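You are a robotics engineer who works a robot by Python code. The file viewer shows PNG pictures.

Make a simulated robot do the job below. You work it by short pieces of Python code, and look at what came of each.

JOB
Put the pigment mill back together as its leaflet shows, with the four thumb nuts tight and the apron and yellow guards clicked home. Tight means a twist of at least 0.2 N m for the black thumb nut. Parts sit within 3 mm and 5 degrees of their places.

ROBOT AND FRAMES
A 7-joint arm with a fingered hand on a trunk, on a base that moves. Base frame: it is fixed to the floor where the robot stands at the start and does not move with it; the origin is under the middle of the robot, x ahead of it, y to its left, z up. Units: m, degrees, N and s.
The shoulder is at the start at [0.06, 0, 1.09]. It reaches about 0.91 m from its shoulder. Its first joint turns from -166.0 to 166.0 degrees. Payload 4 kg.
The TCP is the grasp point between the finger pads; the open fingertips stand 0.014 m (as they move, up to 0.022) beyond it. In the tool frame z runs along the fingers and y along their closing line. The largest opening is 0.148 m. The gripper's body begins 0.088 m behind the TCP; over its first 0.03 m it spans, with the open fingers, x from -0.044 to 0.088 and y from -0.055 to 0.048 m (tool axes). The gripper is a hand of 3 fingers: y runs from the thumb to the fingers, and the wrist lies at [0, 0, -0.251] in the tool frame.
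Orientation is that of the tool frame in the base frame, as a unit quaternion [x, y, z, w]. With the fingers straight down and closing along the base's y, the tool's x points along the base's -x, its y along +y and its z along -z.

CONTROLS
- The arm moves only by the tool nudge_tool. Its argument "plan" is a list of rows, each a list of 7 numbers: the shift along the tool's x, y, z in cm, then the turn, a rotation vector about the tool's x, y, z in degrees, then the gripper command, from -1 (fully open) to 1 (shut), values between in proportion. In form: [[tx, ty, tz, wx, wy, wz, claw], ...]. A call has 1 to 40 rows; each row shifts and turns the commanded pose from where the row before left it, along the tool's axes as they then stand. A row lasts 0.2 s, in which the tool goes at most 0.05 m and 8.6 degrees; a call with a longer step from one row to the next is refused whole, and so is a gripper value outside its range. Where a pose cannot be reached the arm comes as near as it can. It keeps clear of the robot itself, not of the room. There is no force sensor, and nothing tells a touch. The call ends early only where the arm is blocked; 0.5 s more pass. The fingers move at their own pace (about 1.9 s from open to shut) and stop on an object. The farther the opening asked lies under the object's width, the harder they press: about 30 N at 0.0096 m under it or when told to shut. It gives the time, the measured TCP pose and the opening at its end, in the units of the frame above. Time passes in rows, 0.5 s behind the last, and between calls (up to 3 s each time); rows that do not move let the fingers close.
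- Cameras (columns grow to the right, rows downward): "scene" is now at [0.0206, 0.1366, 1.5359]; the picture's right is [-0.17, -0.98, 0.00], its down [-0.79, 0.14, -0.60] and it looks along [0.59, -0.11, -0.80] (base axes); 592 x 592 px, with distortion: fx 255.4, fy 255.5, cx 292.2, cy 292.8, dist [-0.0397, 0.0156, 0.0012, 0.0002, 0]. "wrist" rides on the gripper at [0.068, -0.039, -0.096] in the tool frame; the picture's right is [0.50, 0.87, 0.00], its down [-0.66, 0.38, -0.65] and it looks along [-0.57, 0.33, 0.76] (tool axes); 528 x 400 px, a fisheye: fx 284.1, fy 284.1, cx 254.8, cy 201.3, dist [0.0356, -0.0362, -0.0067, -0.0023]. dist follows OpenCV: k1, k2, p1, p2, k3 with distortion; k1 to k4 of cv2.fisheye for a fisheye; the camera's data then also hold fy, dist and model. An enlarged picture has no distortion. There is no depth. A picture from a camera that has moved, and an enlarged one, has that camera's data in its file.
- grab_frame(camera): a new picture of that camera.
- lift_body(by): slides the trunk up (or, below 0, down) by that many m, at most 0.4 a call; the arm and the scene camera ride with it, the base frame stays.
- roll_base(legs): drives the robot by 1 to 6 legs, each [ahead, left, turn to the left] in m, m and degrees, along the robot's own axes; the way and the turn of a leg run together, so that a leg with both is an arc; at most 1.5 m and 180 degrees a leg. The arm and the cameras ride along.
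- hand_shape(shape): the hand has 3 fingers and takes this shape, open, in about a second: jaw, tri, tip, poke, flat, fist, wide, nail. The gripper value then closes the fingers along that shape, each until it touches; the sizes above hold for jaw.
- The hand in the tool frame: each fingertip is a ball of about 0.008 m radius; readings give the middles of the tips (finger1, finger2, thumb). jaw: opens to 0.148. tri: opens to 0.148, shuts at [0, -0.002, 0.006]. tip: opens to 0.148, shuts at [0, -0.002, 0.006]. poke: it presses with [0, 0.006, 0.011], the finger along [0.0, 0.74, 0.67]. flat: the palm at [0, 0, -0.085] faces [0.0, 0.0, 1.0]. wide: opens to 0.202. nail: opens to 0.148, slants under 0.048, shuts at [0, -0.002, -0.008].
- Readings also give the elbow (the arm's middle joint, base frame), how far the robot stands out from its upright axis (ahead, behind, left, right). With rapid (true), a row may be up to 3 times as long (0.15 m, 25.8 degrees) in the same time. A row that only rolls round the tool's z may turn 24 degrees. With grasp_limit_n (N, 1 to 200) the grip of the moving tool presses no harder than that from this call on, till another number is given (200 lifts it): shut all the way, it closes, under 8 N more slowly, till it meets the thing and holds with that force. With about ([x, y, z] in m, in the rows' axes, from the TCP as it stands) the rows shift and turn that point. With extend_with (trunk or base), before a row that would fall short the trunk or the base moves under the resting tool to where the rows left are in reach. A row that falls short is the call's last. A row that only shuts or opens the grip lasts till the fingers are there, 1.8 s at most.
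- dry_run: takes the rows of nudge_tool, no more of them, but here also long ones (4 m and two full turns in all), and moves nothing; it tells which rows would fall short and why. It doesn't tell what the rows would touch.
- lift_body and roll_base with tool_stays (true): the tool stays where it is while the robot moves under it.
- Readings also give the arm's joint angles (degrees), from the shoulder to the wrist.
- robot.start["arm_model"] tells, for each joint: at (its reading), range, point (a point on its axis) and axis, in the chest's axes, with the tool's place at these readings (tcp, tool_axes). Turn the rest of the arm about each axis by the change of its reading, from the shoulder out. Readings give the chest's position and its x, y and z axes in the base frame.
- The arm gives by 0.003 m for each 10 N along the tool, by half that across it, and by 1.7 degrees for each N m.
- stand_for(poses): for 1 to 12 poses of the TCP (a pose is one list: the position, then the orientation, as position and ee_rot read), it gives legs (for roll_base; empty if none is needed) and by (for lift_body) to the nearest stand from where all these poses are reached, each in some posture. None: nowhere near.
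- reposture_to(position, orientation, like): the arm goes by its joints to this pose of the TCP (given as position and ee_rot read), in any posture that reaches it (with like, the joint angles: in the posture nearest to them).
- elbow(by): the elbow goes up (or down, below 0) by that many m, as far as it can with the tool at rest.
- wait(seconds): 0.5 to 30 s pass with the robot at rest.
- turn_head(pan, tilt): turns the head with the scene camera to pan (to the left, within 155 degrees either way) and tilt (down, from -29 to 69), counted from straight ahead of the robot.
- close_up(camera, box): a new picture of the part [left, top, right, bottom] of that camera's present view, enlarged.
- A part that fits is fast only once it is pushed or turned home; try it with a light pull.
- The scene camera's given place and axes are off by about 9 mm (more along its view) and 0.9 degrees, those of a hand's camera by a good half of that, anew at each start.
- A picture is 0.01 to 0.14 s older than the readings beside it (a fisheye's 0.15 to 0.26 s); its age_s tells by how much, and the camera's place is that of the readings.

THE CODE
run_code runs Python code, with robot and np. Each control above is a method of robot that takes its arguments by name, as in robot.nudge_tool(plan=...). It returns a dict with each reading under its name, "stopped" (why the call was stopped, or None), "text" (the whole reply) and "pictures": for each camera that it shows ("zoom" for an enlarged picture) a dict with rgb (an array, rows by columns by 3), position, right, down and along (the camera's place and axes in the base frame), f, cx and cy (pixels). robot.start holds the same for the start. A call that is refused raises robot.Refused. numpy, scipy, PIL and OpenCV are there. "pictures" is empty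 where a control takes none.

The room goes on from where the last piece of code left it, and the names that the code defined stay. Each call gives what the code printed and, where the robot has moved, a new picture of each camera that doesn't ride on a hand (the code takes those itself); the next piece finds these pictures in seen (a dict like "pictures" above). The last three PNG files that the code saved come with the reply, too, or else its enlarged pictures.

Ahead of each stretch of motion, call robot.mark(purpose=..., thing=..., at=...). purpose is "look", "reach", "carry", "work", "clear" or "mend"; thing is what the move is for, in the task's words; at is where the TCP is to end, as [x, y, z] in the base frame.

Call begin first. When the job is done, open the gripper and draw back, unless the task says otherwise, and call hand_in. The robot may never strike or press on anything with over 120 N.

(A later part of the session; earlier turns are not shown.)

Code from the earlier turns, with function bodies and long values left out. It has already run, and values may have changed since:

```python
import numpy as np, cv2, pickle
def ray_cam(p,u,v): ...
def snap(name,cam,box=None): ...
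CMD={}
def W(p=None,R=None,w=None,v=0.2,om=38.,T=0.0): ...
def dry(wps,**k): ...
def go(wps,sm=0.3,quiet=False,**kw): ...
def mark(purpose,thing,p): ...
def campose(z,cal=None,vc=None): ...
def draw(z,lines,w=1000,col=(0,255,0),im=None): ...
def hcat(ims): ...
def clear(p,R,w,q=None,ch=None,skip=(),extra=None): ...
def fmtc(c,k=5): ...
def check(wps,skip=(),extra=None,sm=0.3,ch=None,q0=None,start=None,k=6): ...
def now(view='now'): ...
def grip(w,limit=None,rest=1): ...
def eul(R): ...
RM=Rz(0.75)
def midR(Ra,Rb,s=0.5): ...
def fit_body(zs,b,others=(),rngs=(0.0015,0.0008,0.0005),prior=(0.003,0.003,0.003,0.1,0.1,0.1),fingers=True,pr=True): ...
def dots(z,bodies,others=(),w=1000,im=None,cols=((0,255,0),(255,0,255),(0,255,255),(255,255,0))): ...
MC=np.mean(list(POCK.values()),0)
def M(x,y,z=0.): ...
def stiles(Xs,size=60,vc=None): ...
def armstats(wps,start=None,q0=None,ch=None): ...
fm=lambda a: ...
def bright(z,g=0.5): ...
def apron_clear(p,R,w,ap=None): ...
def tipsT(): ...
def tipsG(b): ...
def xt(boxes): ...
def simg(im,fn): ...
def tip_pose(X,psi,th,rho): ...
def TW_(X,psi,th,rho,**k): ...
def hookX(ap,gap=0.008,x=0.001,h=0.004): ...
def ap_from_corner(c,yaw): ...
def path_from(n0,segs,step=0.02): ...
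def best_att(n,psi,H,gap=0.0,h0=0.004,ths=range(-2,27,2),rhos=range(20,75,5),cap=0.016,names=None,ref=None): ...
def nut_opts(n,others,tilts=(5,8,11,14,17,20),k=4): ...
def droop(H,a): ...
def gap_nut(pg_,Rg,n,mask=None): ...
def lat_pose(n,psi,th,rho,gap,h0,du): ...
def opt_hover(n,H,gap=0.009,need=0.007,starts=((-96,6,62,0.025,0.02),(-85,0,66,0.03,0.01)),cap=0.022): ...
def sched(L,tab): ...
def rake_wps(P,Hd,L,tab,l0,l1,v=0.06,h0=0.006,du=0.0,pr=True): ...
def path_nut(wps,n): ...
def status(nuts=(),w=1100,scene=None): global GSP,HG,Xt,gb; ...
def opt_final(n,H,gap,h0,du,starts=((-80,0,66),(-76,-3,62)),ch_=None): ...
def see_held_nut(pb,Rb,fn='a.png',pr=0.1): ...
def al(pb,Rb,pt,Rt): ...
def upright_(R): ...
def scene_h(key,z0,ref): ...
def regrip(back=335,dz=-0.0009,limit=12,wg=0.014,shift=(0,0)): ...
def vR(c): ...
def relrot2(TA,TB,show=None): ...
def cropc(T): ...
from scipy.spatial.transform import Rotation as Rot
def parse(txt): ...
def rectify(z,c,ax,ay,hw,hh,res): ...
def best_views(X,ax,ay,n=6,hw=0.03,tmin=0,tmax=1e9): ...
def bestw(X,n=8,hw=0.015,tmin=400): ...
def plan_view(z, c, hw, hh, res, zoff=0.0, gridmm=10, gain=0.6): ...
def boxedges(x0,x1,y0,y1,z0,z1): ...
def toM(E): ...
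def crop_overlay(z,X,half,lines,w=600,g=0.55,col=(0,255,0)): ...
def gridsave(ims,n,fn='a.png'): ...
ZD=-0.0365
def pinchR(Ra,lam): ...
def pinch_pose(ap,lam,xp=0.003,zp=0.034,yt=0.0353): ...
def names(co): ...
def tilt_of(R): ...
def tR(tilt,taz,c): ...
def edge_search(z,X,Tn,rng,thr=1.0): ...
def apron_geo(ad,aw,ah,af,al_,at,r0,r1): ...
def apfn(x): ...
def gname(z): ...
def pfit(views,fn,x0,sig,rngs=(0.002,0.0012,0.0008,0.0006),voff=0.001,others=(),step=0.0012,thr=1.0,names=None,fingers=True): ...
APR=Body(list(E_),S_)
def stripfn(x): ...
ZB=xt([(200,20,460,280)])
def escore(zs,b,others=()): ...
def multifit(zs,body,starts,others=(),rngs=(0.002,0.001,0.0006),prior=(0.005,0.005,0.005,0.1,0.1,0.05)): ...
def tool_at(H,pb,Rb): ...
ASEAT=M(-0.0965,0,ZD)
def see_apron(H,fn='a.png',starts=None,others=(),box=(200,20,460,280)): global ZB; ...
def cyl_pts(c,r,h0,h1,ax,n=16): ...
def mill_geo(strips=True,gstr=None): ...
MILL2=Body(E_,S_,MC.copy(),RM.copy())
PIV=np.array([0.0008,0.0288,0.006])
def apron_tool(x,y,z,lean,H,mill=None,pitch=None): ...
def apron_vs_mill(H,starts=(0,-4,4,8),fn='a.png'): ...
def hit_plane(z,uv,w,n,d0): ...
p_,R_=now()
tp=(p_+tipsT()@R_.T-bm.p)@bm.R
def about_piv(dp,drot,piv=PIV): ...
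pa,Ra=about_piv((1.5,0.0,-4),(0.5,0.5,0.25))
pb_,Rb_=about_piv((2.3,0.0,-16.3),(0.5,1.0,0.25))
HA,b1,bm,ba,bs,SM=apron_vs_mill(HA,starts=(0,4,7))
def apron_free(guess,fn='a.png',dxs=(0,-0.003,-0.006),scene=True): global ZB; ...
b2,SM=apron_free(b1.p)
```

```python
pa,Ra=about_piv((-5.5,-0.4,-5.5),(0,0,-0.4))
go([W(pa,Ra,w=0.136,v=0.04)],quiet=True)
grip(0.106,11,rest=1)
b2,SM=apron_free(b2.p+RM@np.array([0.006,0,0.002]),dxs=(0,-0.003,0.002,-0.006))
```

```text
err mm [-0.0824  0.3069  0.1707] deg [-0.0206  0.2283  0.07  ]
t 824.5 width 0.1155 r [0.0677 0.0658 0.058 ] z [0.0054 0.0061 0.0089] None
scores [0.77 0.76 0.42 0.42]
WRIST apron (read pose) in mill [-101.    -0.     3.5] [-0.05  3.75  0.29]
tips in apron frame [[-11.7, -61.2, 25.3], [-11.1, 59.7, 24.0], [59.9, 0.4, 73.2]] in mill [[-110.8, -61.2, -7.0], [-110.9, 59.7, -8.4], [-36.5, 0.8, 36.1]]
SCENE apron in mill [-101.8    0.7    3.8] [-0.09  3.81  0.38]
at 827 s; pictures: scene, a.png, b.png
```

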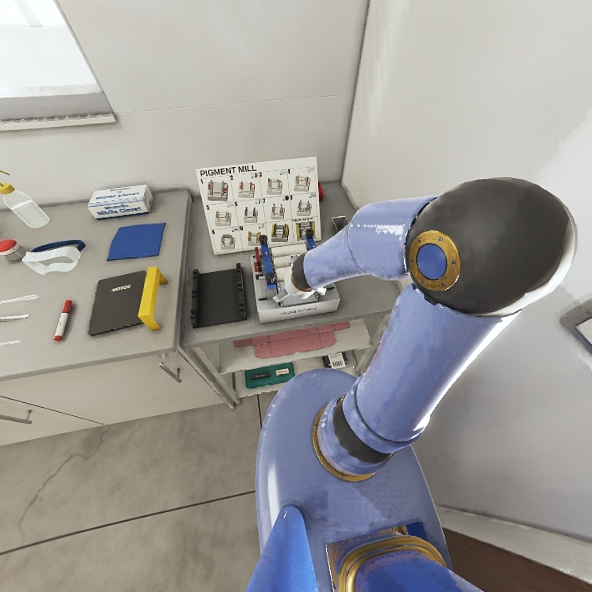

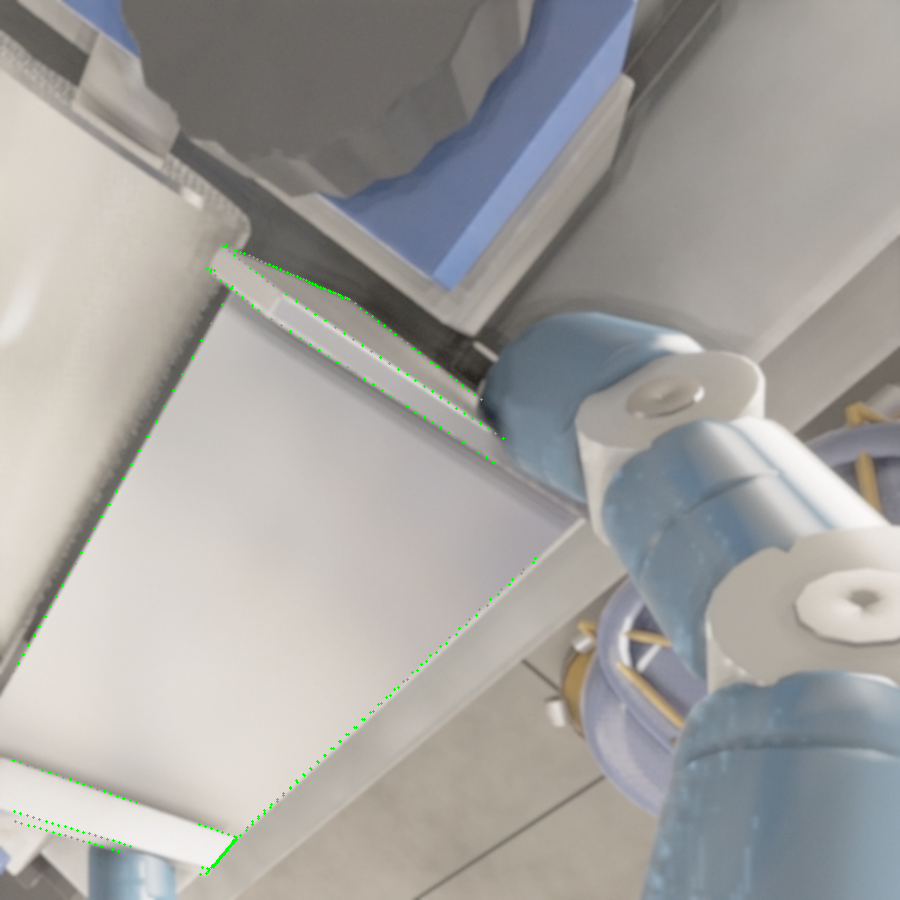

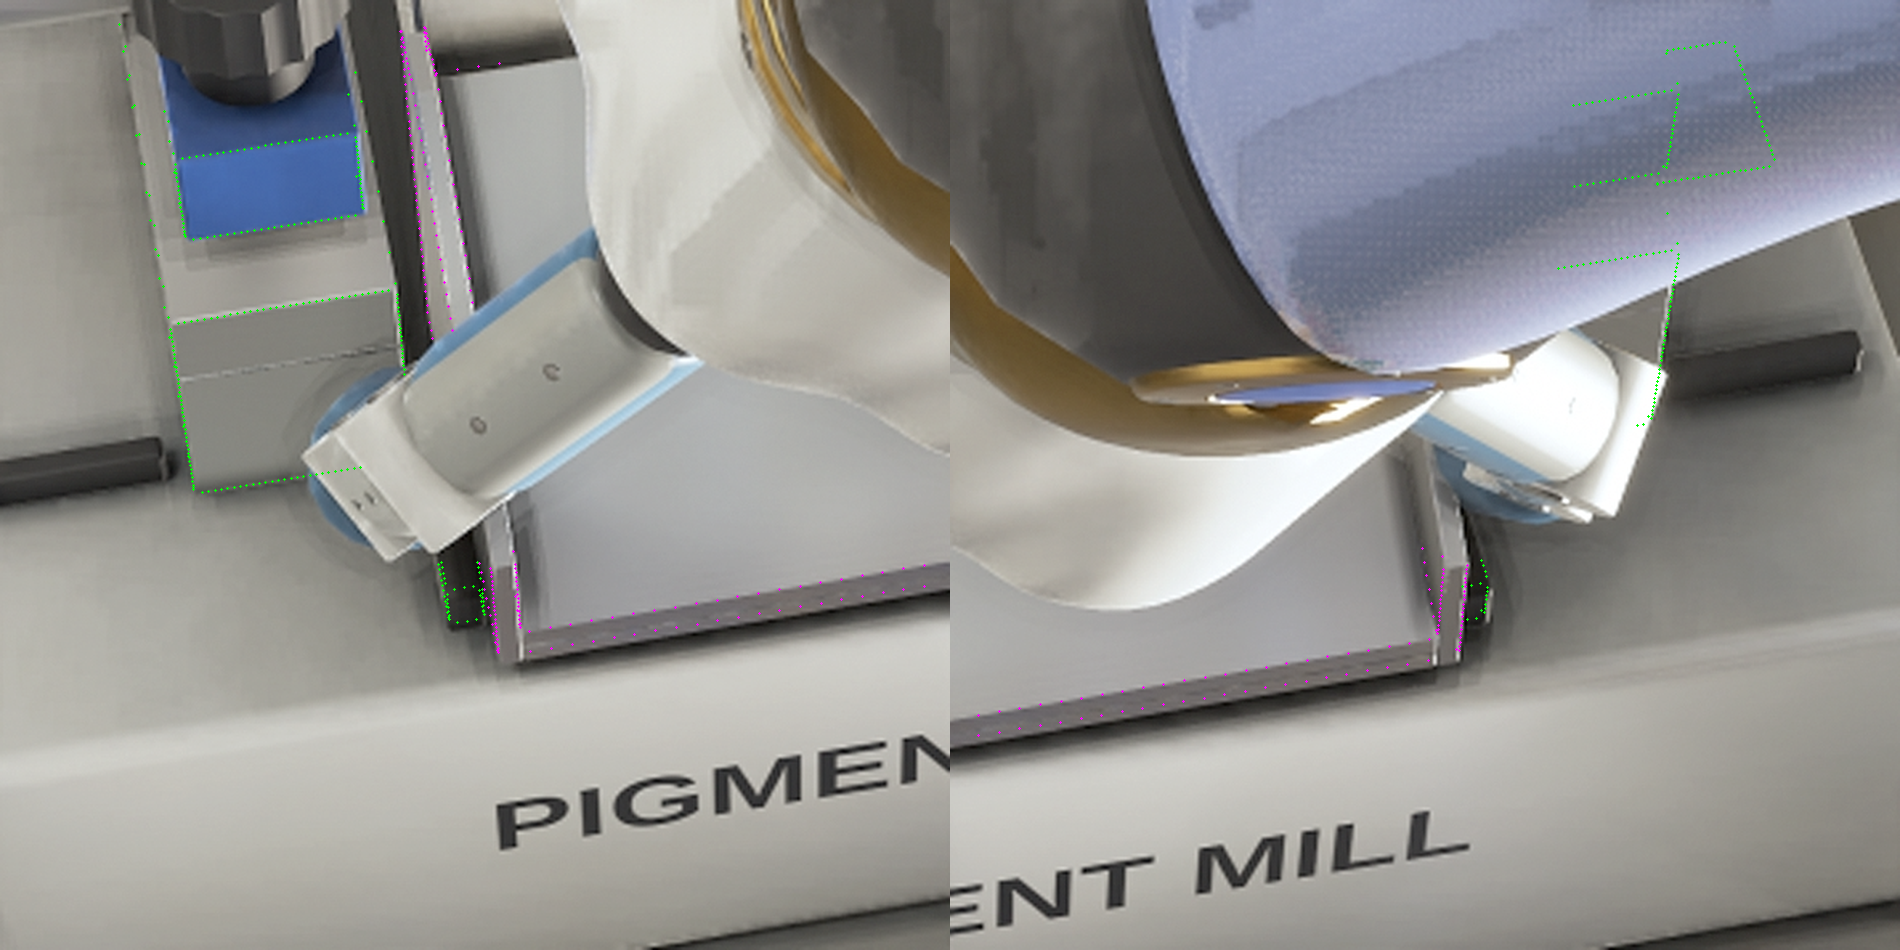

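```python
snap('now','wrist'); p_,R_=now(); print(tilt_of(R_), tipsT())
def thumb_clear(p,R,tp=np.array([0,-0.058,0.007])):
    q=(p+R@tp-MC)@RM
    return np.round(q*1000,1),[round(1000*(np.hypot(q[0]-x_,q[2]-0.0089)-0.0222-0.0085),1) for x_ in (-0.0452,0)]
print(thumb_clear(p_,R_))
for dl in (5,7,9):
    pa,Ra=about_piv((1.5,0,0.5),(0,-dl*0.8,-0.2)); pb_,Rb_=about_piv((3.3,0,-4),(0,-dl,-0.2)); pc_,Rc_=about_piv((3.3,0,-9.5),(0,-dl,-0.2))
    wps=[W(pa,Ra,v=0.02,om=15),W(pb_,Rb_,v=0.02),W(pc_,Rc_,v=0.02)]
    print(dl,thumb_clear(pc_+[0,0,0.003],Rc_),fm(armstats(wps))); dry(wps)
```

```text
(np.float64(32.61990177835307), np.float64(0.3488116694587818)) [[ 0.0616  0.028   0.0054]
 [-0.0593  0.0285  0.0061]
 [-0.0002 -0.058   0.0089]]
(array([-37.5,   0.6,  37.7]), [np.float64(-0.8), np.float64(16.6)])
5 (array([-39.8,   1. ,  38.3]), [np.float64(-0.8), np.float64(18.8)]) {'n': 6.0, 'err': 0.002, 'elv': -0.274, 'elz': 1.421, 'q2': 4.659, 'q4': 147.0, 'rate': 20.304, 'travel': 109.888, 'qend': array([  57.,   10.,   69.,  147., -121.,   17.,  -54.]), 'el': array([ 0.27, -0.27,  1.42])}
6 rows: every row is in reach
fingertips at the last pose, as now bent (base frame): [[0.618, -0.13, 0.94], [0.593, -0.012, 0.939], [0.673, -0.056, 0.991]]
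7 (array([-41.7,   1. ,  40.7]), [np.float64(1.3), np.float64(21.7)]) {'n': 6.0, 'err': 0.02, 'elv': -0.277, 'elz': 1.42, 'q2': 4.411, 'q4': 147.0, 'rate': 24.426, 'travel': 136.459, 'qend': array([  58.,   11.,   71.,  147., -128.,   20.,  -47.]), 'el': array([ 0.27, -0.28,  1.42])}
6 rows: every row is in reach
fingertips at the last pose, as now bent (base frame): [[0.618, -0.13, 0.94], [0.593, -0.012, 0.939], [0.671, -0.056, 0.993]]
9 (array([-43.6,   1. ,  43. ]), [np.float64(3.5), np.float64(24.7)]) {'n': 7.0, 'err': 0.038, 'elv': -0.281, 'elz': 1.42, 'q2': 4.384, 'q4': 147.0, 'rate': 22.562, 'travel': 158.865, 'qend': array([  60.,   11.,   73.,  147., -134.,   23.,  -42.]), 'el': array([ 0.27, -0.28,  1.42])}
7 rows: every row is in reach
fingertips at the last pose, as now bent (base frame): [[0.618, -0.13, 0.94], [0.593, -0.012, 0.939], [0.669, -0.056, 0.995]]
at 831 s; pictures: scene
```

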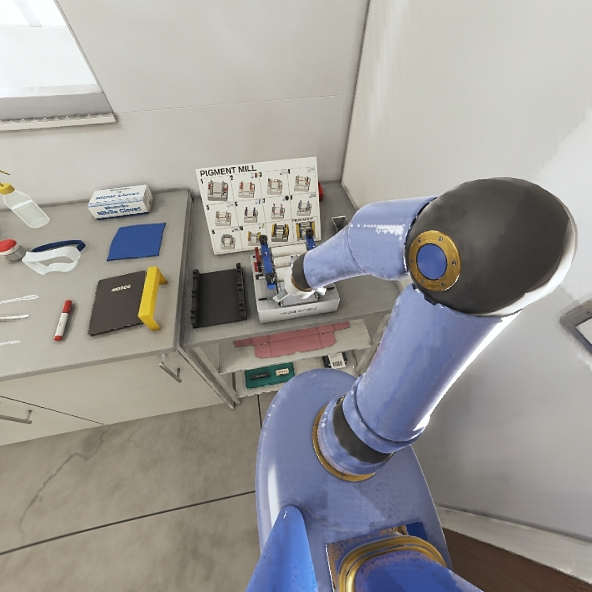

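```python
pa,Ra=about_piv((2.0,0,0.3),(0,-4.5,-0.2)); pb_,Rb_=about_piv((3.6,0,-3.5),(0,-5.5,-0.2)); pc_,Rc_=about_piv((3.8,0,-8.5),(0,-6,-0.2))
P_LOOSE=(pb_.copy(),Rb_.copy())
go([W(pa,Ra,v=0.02,om=15),W(pb_,Rb_,v=0.02),W(pc_,Rc_,v=0.02),W(T=0.3)])
b2,SM=apron_free(ASEAT,dxs=(0,-0.002,0.002))
snap('now','wrist'); p_,R_=now(); print(thumb_clear(p_,R_,tipsT()[2]))
```

```text
err mm [ 0.7185 -0.7303  3.3951] deg [-0.1131  0.616  -0.2516]
t 833.9 stopped None p [ 0.5988 -0.1903  0.9668] z [ 0.6189  0.0005 -0.7855] y [-0.7854 -0.0075 -0.6189] w 0.1146 jaw
  q [54.9, 7.2, 67.0, 146.9, -122.1, 14.9, -52.4] elbow [ 0.2594 -0.2575  1.4237] tips [[0.0616, 0.028, 0.0054], [-0.0602, 0.0271, 0.0059], [-0.0002, -0.058, 0.0089]]
scores [0.87 0.87 0.67]
WRIST apron (read pose) in mill [-96.1   0.3   1.9] [ 0.01  0.68 -0.17]
tips in apron frame [[-11.6, -60.9, 24.0], [-10.5, 60.9, 23.4], [57.6, 1.1, 74.8]] in mill [[-107.6, -60.6, -10.5], [-106.1, 61.2, -11.1], [-37.6, 1.2, 39.5]]
SCENE apron in mill [-96.3   0.    1.3] [-0.13  0.19  0.02]
(array([-37.6,   1.3,  39.6]), [np.float64(0.9), np.float64(17.9)])
at 838 s; pictures: scene, a.png, b.png
```

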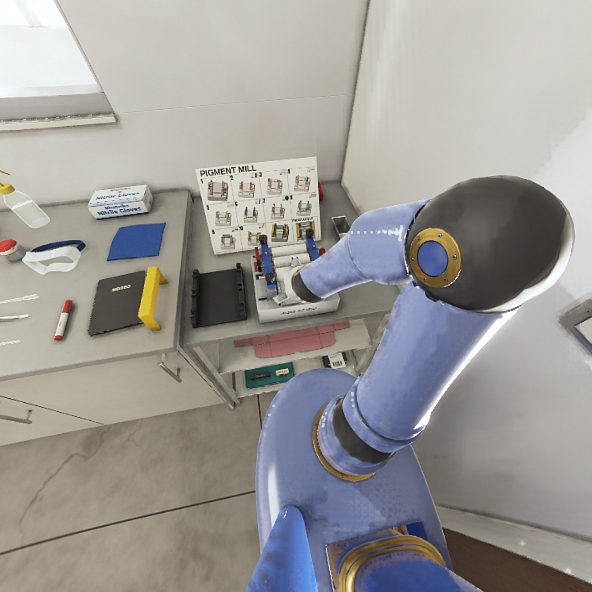

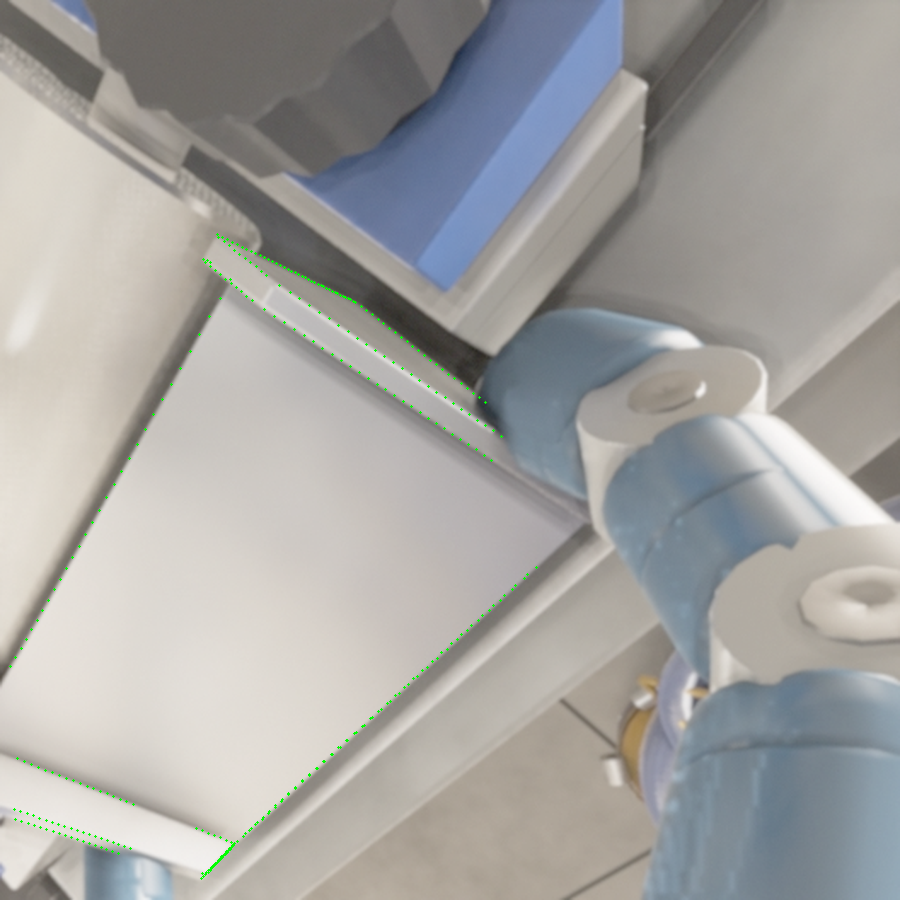

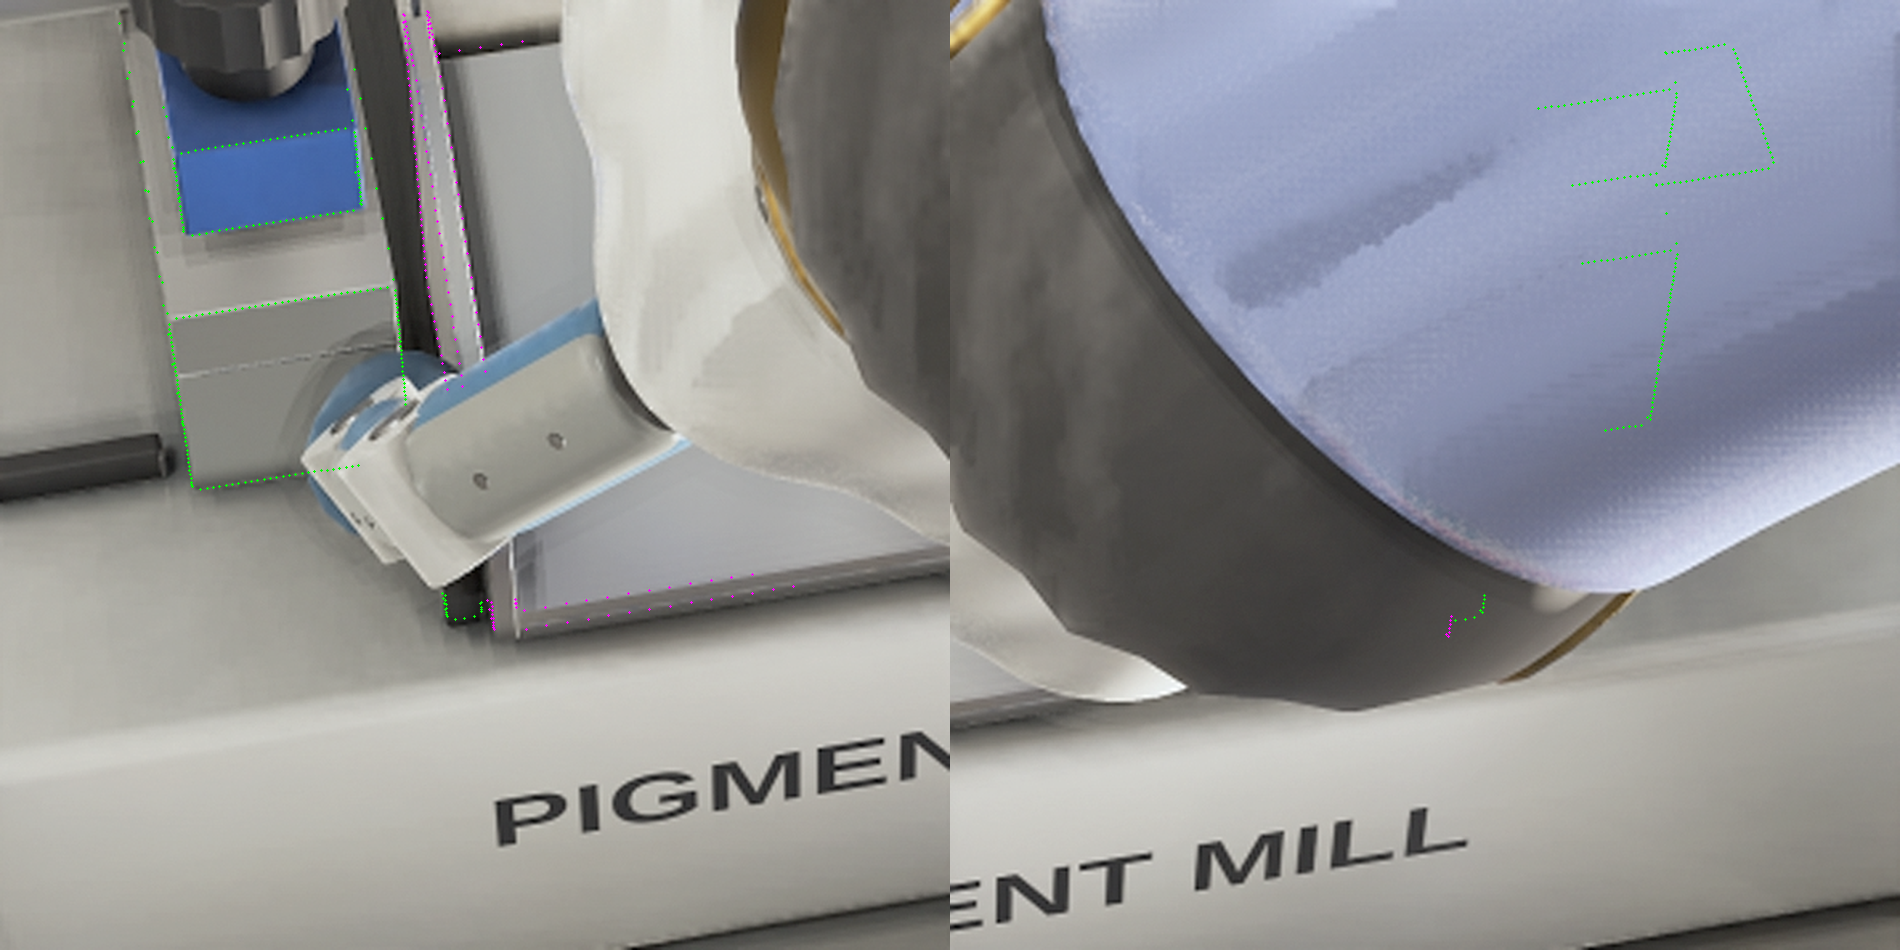

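```python
ZM=xt([(215,20,415,160),(120,110,280,290)])
st_=[(MC+np.array(d_)/1000,RM) for d_ in [(0,0,0),(0,0,1.5),(0,0,-1.5),(1,0,0),(-1,0,0),(1,0,1.5),(-1,0,1.5)]]
bm=multifit(ZM,MILL2,st_,others=[b2],rngs=(0.0012,0.0008,0.0005),prior=(0.002,0.002,0.002,0.002,0.002,0.004))
ba=fit_body(ZM+ZB,b2,others=[bm],rngs=(0.001,0.0006,0.0004),prior=(0.002,0.002,0.002,0.02,0.02,0.02))
print(bm.p-MC,eul(bm.R)); print('apron in mill',np.round((ba.p-bm.p)@bm.R*1000+[0,0,36.5],1),eul(bm.R.T@ba.R))
simg(hcat([dots(bright(z_),[bm,ba],w=950) for z_ in ZM]),'a.png')
```

```text
scores [0.72 0.72 0.61 0.59 0.59 0.54]
fit: n [168, 181, 338] moved mm [ 0.06 -0.02 -0.04] deg [-0.   -0.22  0.01] sd [0.04 0.03 0.05] [0.03 0.08 0.04] cost 0.23
[0.0011 0.0005 0.0005] [0.05 0.13 0.74]
apron in mill [-97.1  -0.2   1.2] [-0.05  0.34 -0.15]
at 841 s; pictures: a.png
```

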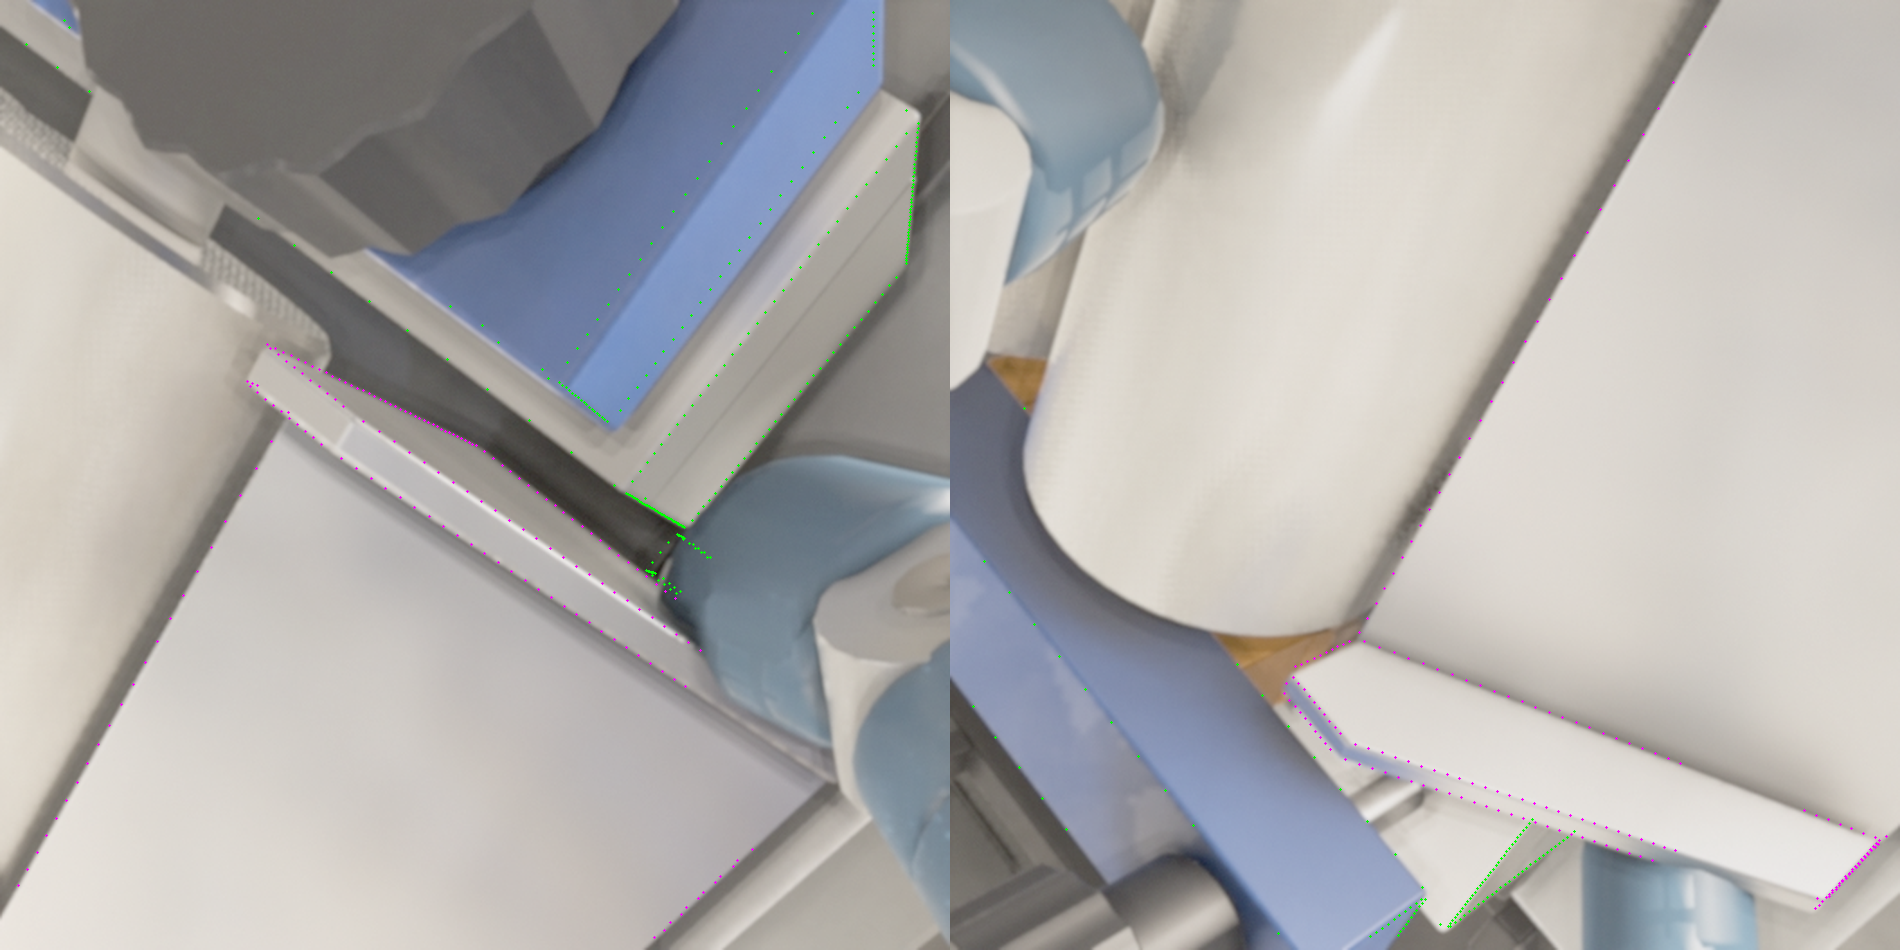

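```python
grip(0.138,rest=1)
b3,SM_loose=apron_free(ASEAT,dxs=(0,-0.002,0.002))
ZM=xt([(215,20,415,160),(120,110,280,290)])
def rel_apron(ZM,b):
    st_=[(MC+np.array(d_)/1000,RM) for d_ in [(0,0,0),(0,0,1.5),(0,0,-1.5),(1,0,0),(-1,0,0),(1,0,1.5),(-1,0,1.5)]]
    bm=multifit(ZM,MILL2,st_,others=[b],rngs=(0.0012,0.0008,0.0005),prior=(0.002,0.002,0.002,0.002,0.002,0.004))
    ba=fit_body(ZM+ZB,b,others=[bm],rngs=(0.001,0.0006,0.0004),prior=(0.002,0.002,0.002,0.02,0.02,0.02),pr=False)
    print('mill off',bm.p-MC,eul(bm.R),'apron in mill',np.round((ba.p-bm.p)@bm.R*1000+[0,0,36.5],1),eul(bm.R.T@ba.R))
    return bm,ba
bm,ba=rel_apron(ZM,b3)
print((now()[0]-CMD['p'])*1000)
```

```text
t 844.2 width 0.1384 r [0.0775 0.0772 0.0772] z [0.0056 0.0062 0.0054] None
scores [0.86 0.74 0.42]
WRIST apron (read pose) in mill [-97.3   1.    2. ] [ 0.    0.68 -0.08]
tips in apron frame [[-17.9, -65.6, 16.0], [-16.4, 68.7, 15.5], [72.3, 1.4, 89.0]] in mill [[-115.1, -64.6, -18.2], [-113.5, 69.7, -18.8], [-24.0, 2.4, 53.6]]
SCENE apron in mill [-96.7   0.1   1.2] [-0.04  0.2  -0.1 ]
scores [0.57 0.56 0.54 0.54 0.51 0.36]
mill off [-0.0004  0.0003  0.0013] [ 0.18 -0.46  0.64] apron in mill [-97.2   0.5   1.4] [-0.18  0.95  0.04]
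[1.891  1.4708 3.3348]
at 844 s; pictures: scene, a.png, b.png
```

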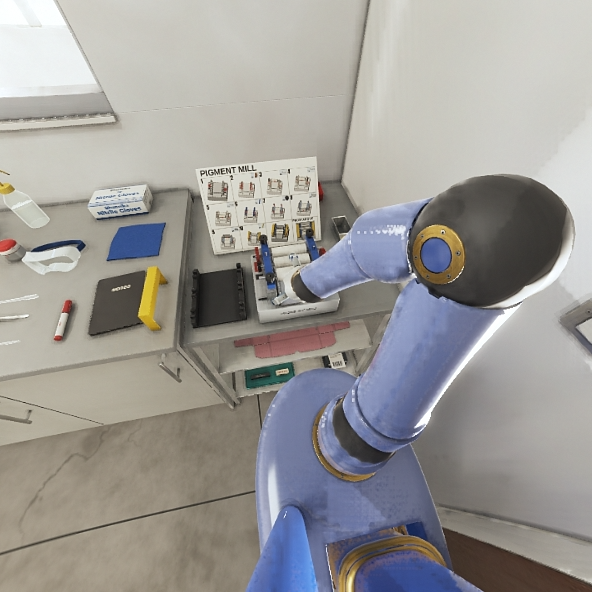

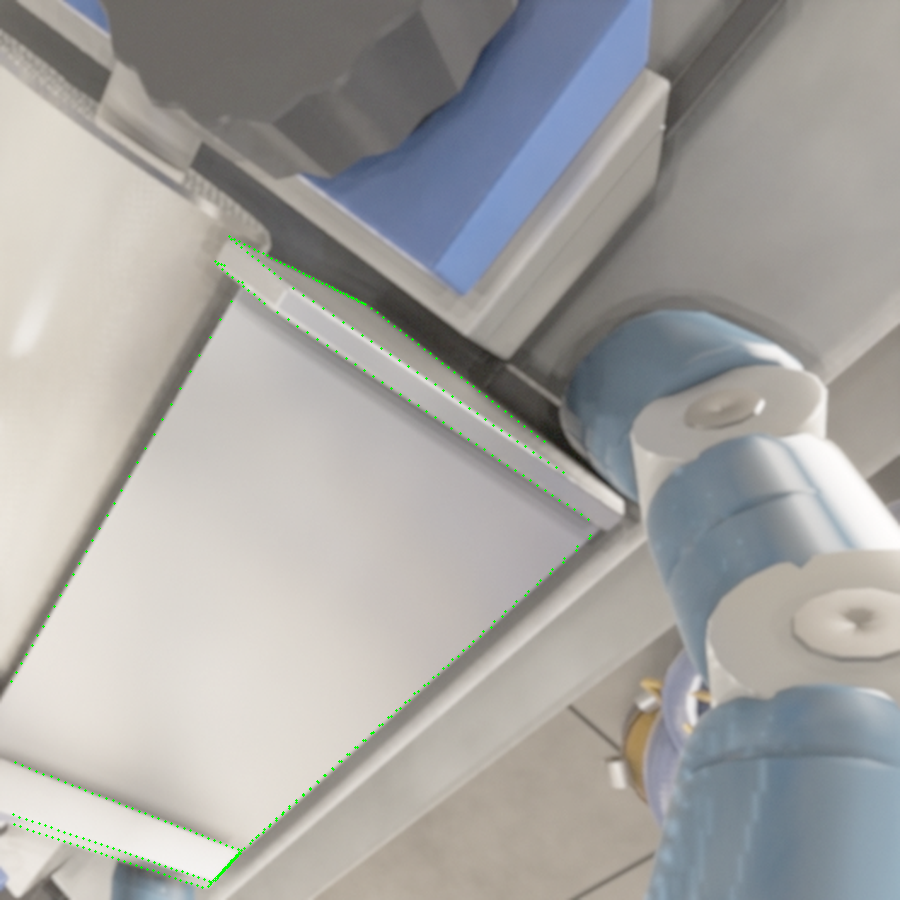

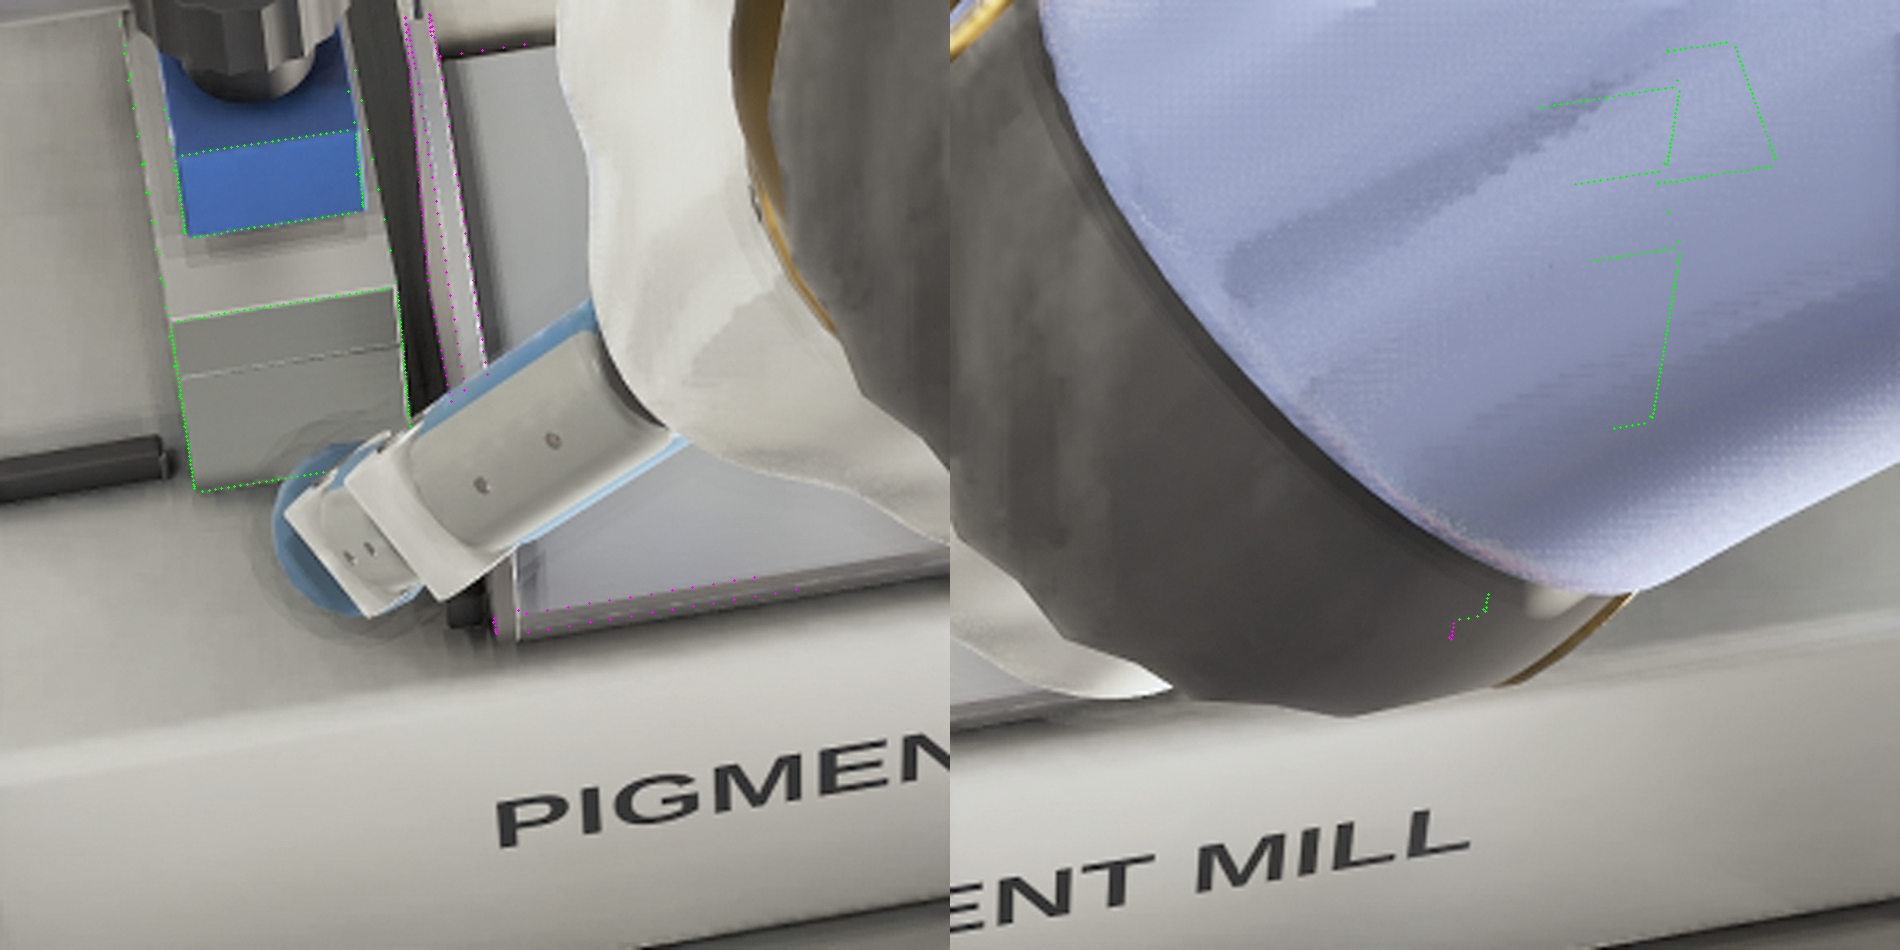

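```python
Rp=pinchR(RM,27)
nrm=np.array([-0.598,0,0.801])
cpt=np.array([-0.0968+0.006,0,ZD+0.0251+0.006*0.746])   # point on the ramp under the thumb
th=cpt+0.008*nrm
pcon=M(*th)-Rp@np.array([0,-0.008,0.006])
print((pcon-MC)@RM)
phov=pcon-Rp[:,2]*0.020
zt=CMD['R'][:,2]
wps=[W(CMD['p']-zt*0.018+[0.004,0,0.006],midR(CMD['R'],Rp,0.6),w=0.138,v=0.08,om=25),W(phov-Rp[:,2]*0.006,Rp,w=0.0,v=0.05,om=25),W(phov,Rp,w=0.0,T=1.2)]
print(fm(armstats(wps+[W(pcon+Rp[:,2]*0.01,Rp)])))
print(check(wps[:1],skip=('apronH','apronL')))
for w_ in (0.138,0.1,0.06,0.03,0.0):
    print(w_,fmtc(clear(wps[0]['p'] if w_>0.12 else phov,Rp,w_,skip=('apronH','apronL'))), apron_clear(wps[0]['p'] if w_>0.12 else phov,Rp,w_,(ASEAT,RM)))
print(apron_clear(wps[0]['p'],wps[0]['R'],0.11,(ASEAT,RM)),apron_clear(wps[0]['p'],wps[0]['R'],0.09,(ASEAT,RM)))
dry(wps+[W(pcon+Rp[:,2]*0.01,Rp)])
```

```text
[-0.1054  0.      0.0012]
{'n': 12.0, 'err': 0.006, 'elv': -0.266, 'elz': 1.419, 'q2': -3.726, 'q4': 147.0, 'rate': 72.422, 'travel': 453.423, 'qend': array([  38.,    8.,   49.,  141.,  -54.,   12., -121.]), 'el': array([ 0.27, -0.25,  1.42])}
3 rows; ik err 5.8 mm q end [  54.   -2.   63.  142.  -22.    8. -151.] | mill 6(f2@0), railL 14(f2@0), railR 14(f1@0), rol_front0 16(th@0), rol_mid0 19(th@0), capL 27(f2@2)
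[  54.0379   -1.593    62.5453  141.9901  -21.8503    7.8464 -151.0191]
0.138 rol_front0 21(th), rol_mid0 24(th), railL 27(f2), railR 27(f1), capL 28(f2) {'th': np.float64(55.3), 'f1': np.float64(14.0), 'f2': np.float64(15.1), 'cam': np.float64(102.8)}
0.1 rol_front0 5(th), rol_front1 20(th), mill 29(f1), railL 37(f2), railR 37(f1) {'th': np.float64(23.6), 'f1': np.float64(14.3), 'f2': np.float64(14.3), 'cam': np.float64(101.1)}
0.06 rol_front0 10(th), rol_front1 25(th), mill 34(f1), railL 37(f2), railR 37(f1) {'th': np.float64(15.4), 'f1': np.float64(19.9), 'f2': np.float64(19.9), 'cam': np.float64(101.1)}
0.03 rol_front0 19(th), rol_front1 34(th), mill 37(f1), railL 42(f2), railR 42(f1) {'th': np.float64(17.4), 'f1': np.float64(23.3), 'f2': np.float64(23.3), 'cam': np.float64(101.1)}
0.0 rol_front0 23(th), rol_front1 38(th), mill 38(f2), capL 43(f2), capR 44(f1) {'th': np.float64(18.3), 'f1': np.float64(22.8), 'f2': np.float64(23.0), 'cam': np.float64(101.1)}
{'th': np.float64(45.2), 'f1': np.float64(7.3), 'f2': np.float64(7.2), 'cam': np.float64(104.2)} {'th': np.float64(36.5), 'f1': np.float64(8.3), 'f2': np.float64(7.4), 'cam': np.float64(104.2)}
12 rows: every row is in reach
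fingertips at the last pose, as now bent (base frame): [[0.598, -0.141, 0.929], [0.57, -0.01, 0.929], [0.685, -0.054, 0.98]]
at 844 s; pictures: scene
```

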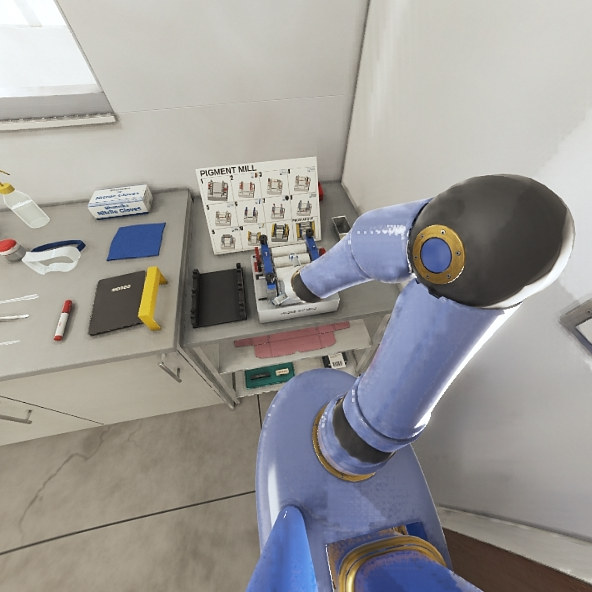

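```python
Rp=pinchR(RM,24)
pcon=M(*th)-Rp@np.array([0,-0.008,0.006])
phov=pcon+RM@np.array([-0.008,0,0.026])
wps=[W(CMD['p']+[-0.002,0,0.016],pinchR(RM,32),w=0.138,v=0.06,om=20),W(phov+[0,0,0.006],Rp,w=0.0,v=0.05,om=20),W(phov,Rp,w=0.0,T=1.2)]
print(fm(armstats(wps+[W(pcon+Rp[:,2]*0.01,Rp)])))
for pw,Rw,ws in ((wps[0]['p'],wps[0]['R'],(0.138,0.125,0.11)),(phov,Rp,(0.138,0.11,0.09,0.06,0.0))):
    for w_ in ws: print(w_,fmtc(clear(pw,Rw,w_,skip=('apronH','apronL')),3), apron_clear(pw,Rw,w_,(ASEAT,RM)))
dry(wps+[W(pcon+Rp[:,2]*0.01,Rp)])
```

```text
{'n': 13.0, 'err': 0.006, 'elv': -0.266, 'elz': 1.418, 'q2': -3.124, 'q4': 147.0, 'rate': 51.683, 'travel': 479.118, 'qend': array([  38.,    9.,   49.,  139.,  -40.,   15., -135.]), 'el': array([ 0.27, -0.26,  1.42])}
0.138 railL 19(f2), railR 19(f1), capL 24(f2) {'th': np.float64(58.5), 'f1': np.float64(6.2), 'f2': np.float64(7.8), 'cam': np.float64(98.9)}
0.125 railL 17(f2), railR 17(f1), rol_front0 19(th) {'th': np.float64(52.3), 'f1': np.float64(2.3), 'f2': np.float64(3.5), 'cam': np.float64(98.9)}
0.11 rol_front0 13(th), railL 14(f2), railR 15(f1) {'th': np.float64(45.2), 'f1': np.float64(0.6), 'f2': np.float64(0.7), 'cam': np.float64(98.9)}
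0.138 rol_front0 15(th), rol_front1 30(th), rol_mid0 31(th) {'th': np.float64(44.2), 'f1': np.float64(26.4), 'f2': np.float64(26.4), 'cam': np.float64(107.1)}
0.11 rol_front0 10(th), rol_front1 25(th), rol_mid0 36(th) {'th': np.float64(33.2), 'f1': np.float64(22.5), 'f2': np.float64(22.5), 'cam': np.float64(107.1)}
0.09 rol_front0 9(th), rol_front1 24(th), capR 37(f1) {'th': np.float64(26.8), 'f1': np.float64(21.9), 'f2': np.float64(21.9), 'cam': np.float64(107.1)}
0.06 rol_front0 12(th), rol_front1 27(th), capL 38(f2) {'th': np.float64(21.2), 'f1': np.float64(25.4), 'f2': np.float64(25.4), 'cam': np.float64(107.1)}
0.0 rol_front0 24(th), rol_front1 39(th), capL 42(f2) {'th': np.float64(23.7), 'f1': np.float64(29.6), 'f2': np.float64(29.8), 'cam': np.float64(107.1)}
13 rows: every row is in reach
fingertips at the last pose, as now bent (base frame): [[0.597, -0.141, 0.931], [0.569, -0.01, 0.931], [0.686, -0.054, 0.977]]
at 844 s; pictures: scene
```

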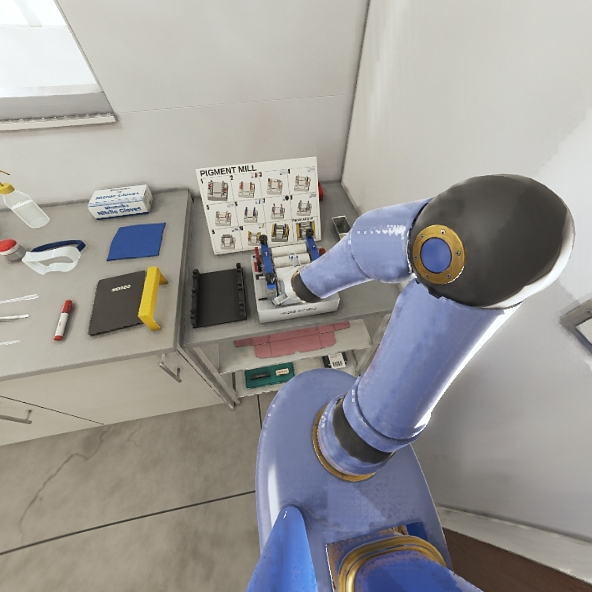

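```python
wps=[W(CMD['p']+[-0.002,0,0.014],pinchR(RM,32.5),w=0.138,v=0.06,om=20),W(CMD['p']+[-0.010,0.001,0.026],pinchR(RM,27),w=0.138,v=0.06,om=20),W(phov,Rp,w=0.0,v=0.04,om=20),W(phov,Rp,w=0.0,T=1.4)]
mark('work','apron',pcon)
go(wps)
SA0=stiles([M(-0.115,0.05,-0.025),M(-0.115,-0.05,-0.025),M(-0.07,0.05,0.01)],size=24)
ZP0=xt([(130,40,430,340)])
simg(hcat([draw(bright(z_,0.8),[],w=640) for z_ in SA0]),'b.png')
b4=fit_body(ZP0,APR.at(ba.p-bm.p+MC,RM),rngs=(0.002,0.001,0.0006),prior=(0.003,0.003,0.003,0.01,0.01,0.01))
print(np.round((b4.p-MC)@RM*1000+[0,0,36.5],1),eul(RM.T@b4.R))
simg(dots(bright(ZP0[0]),[b4],w=1000),'a.png')
```

```text
err mm [ 2.8093 -0.0185  2.0821] deg [0.0722 0.6685 0.2101]
t 848.0 stopped None p [ 0.5773 -0.1909  0.9866] z [ 0.396   0.0079 -0.9182] y [-0.9181 -0.0148 -0.3961] w 0.0578 jaw
  q [79.0, 20.4, 96.4, 137.4, -53.8, 31.8, -123.5] elbow [ 0.2609 -0.3389  1.4091] tips [[0.0313, 0.0181, 0.0059], [-0.0293, 0.0169, 0.0055], [-0.0002, -0.0403, 0.0057]]
fit: n [385] moved mm [ 0.9   0.24 -0.78] deg [ 0.06  0.34 -0.07] sd [0.08 0.05 0.11] [0.06 0.15 0.07] cost 0.23
[-96.    1.   -0.2] [ 0.06  0.34 -0.07]
at 849 s; pictures: scene, b.png, a.png
```

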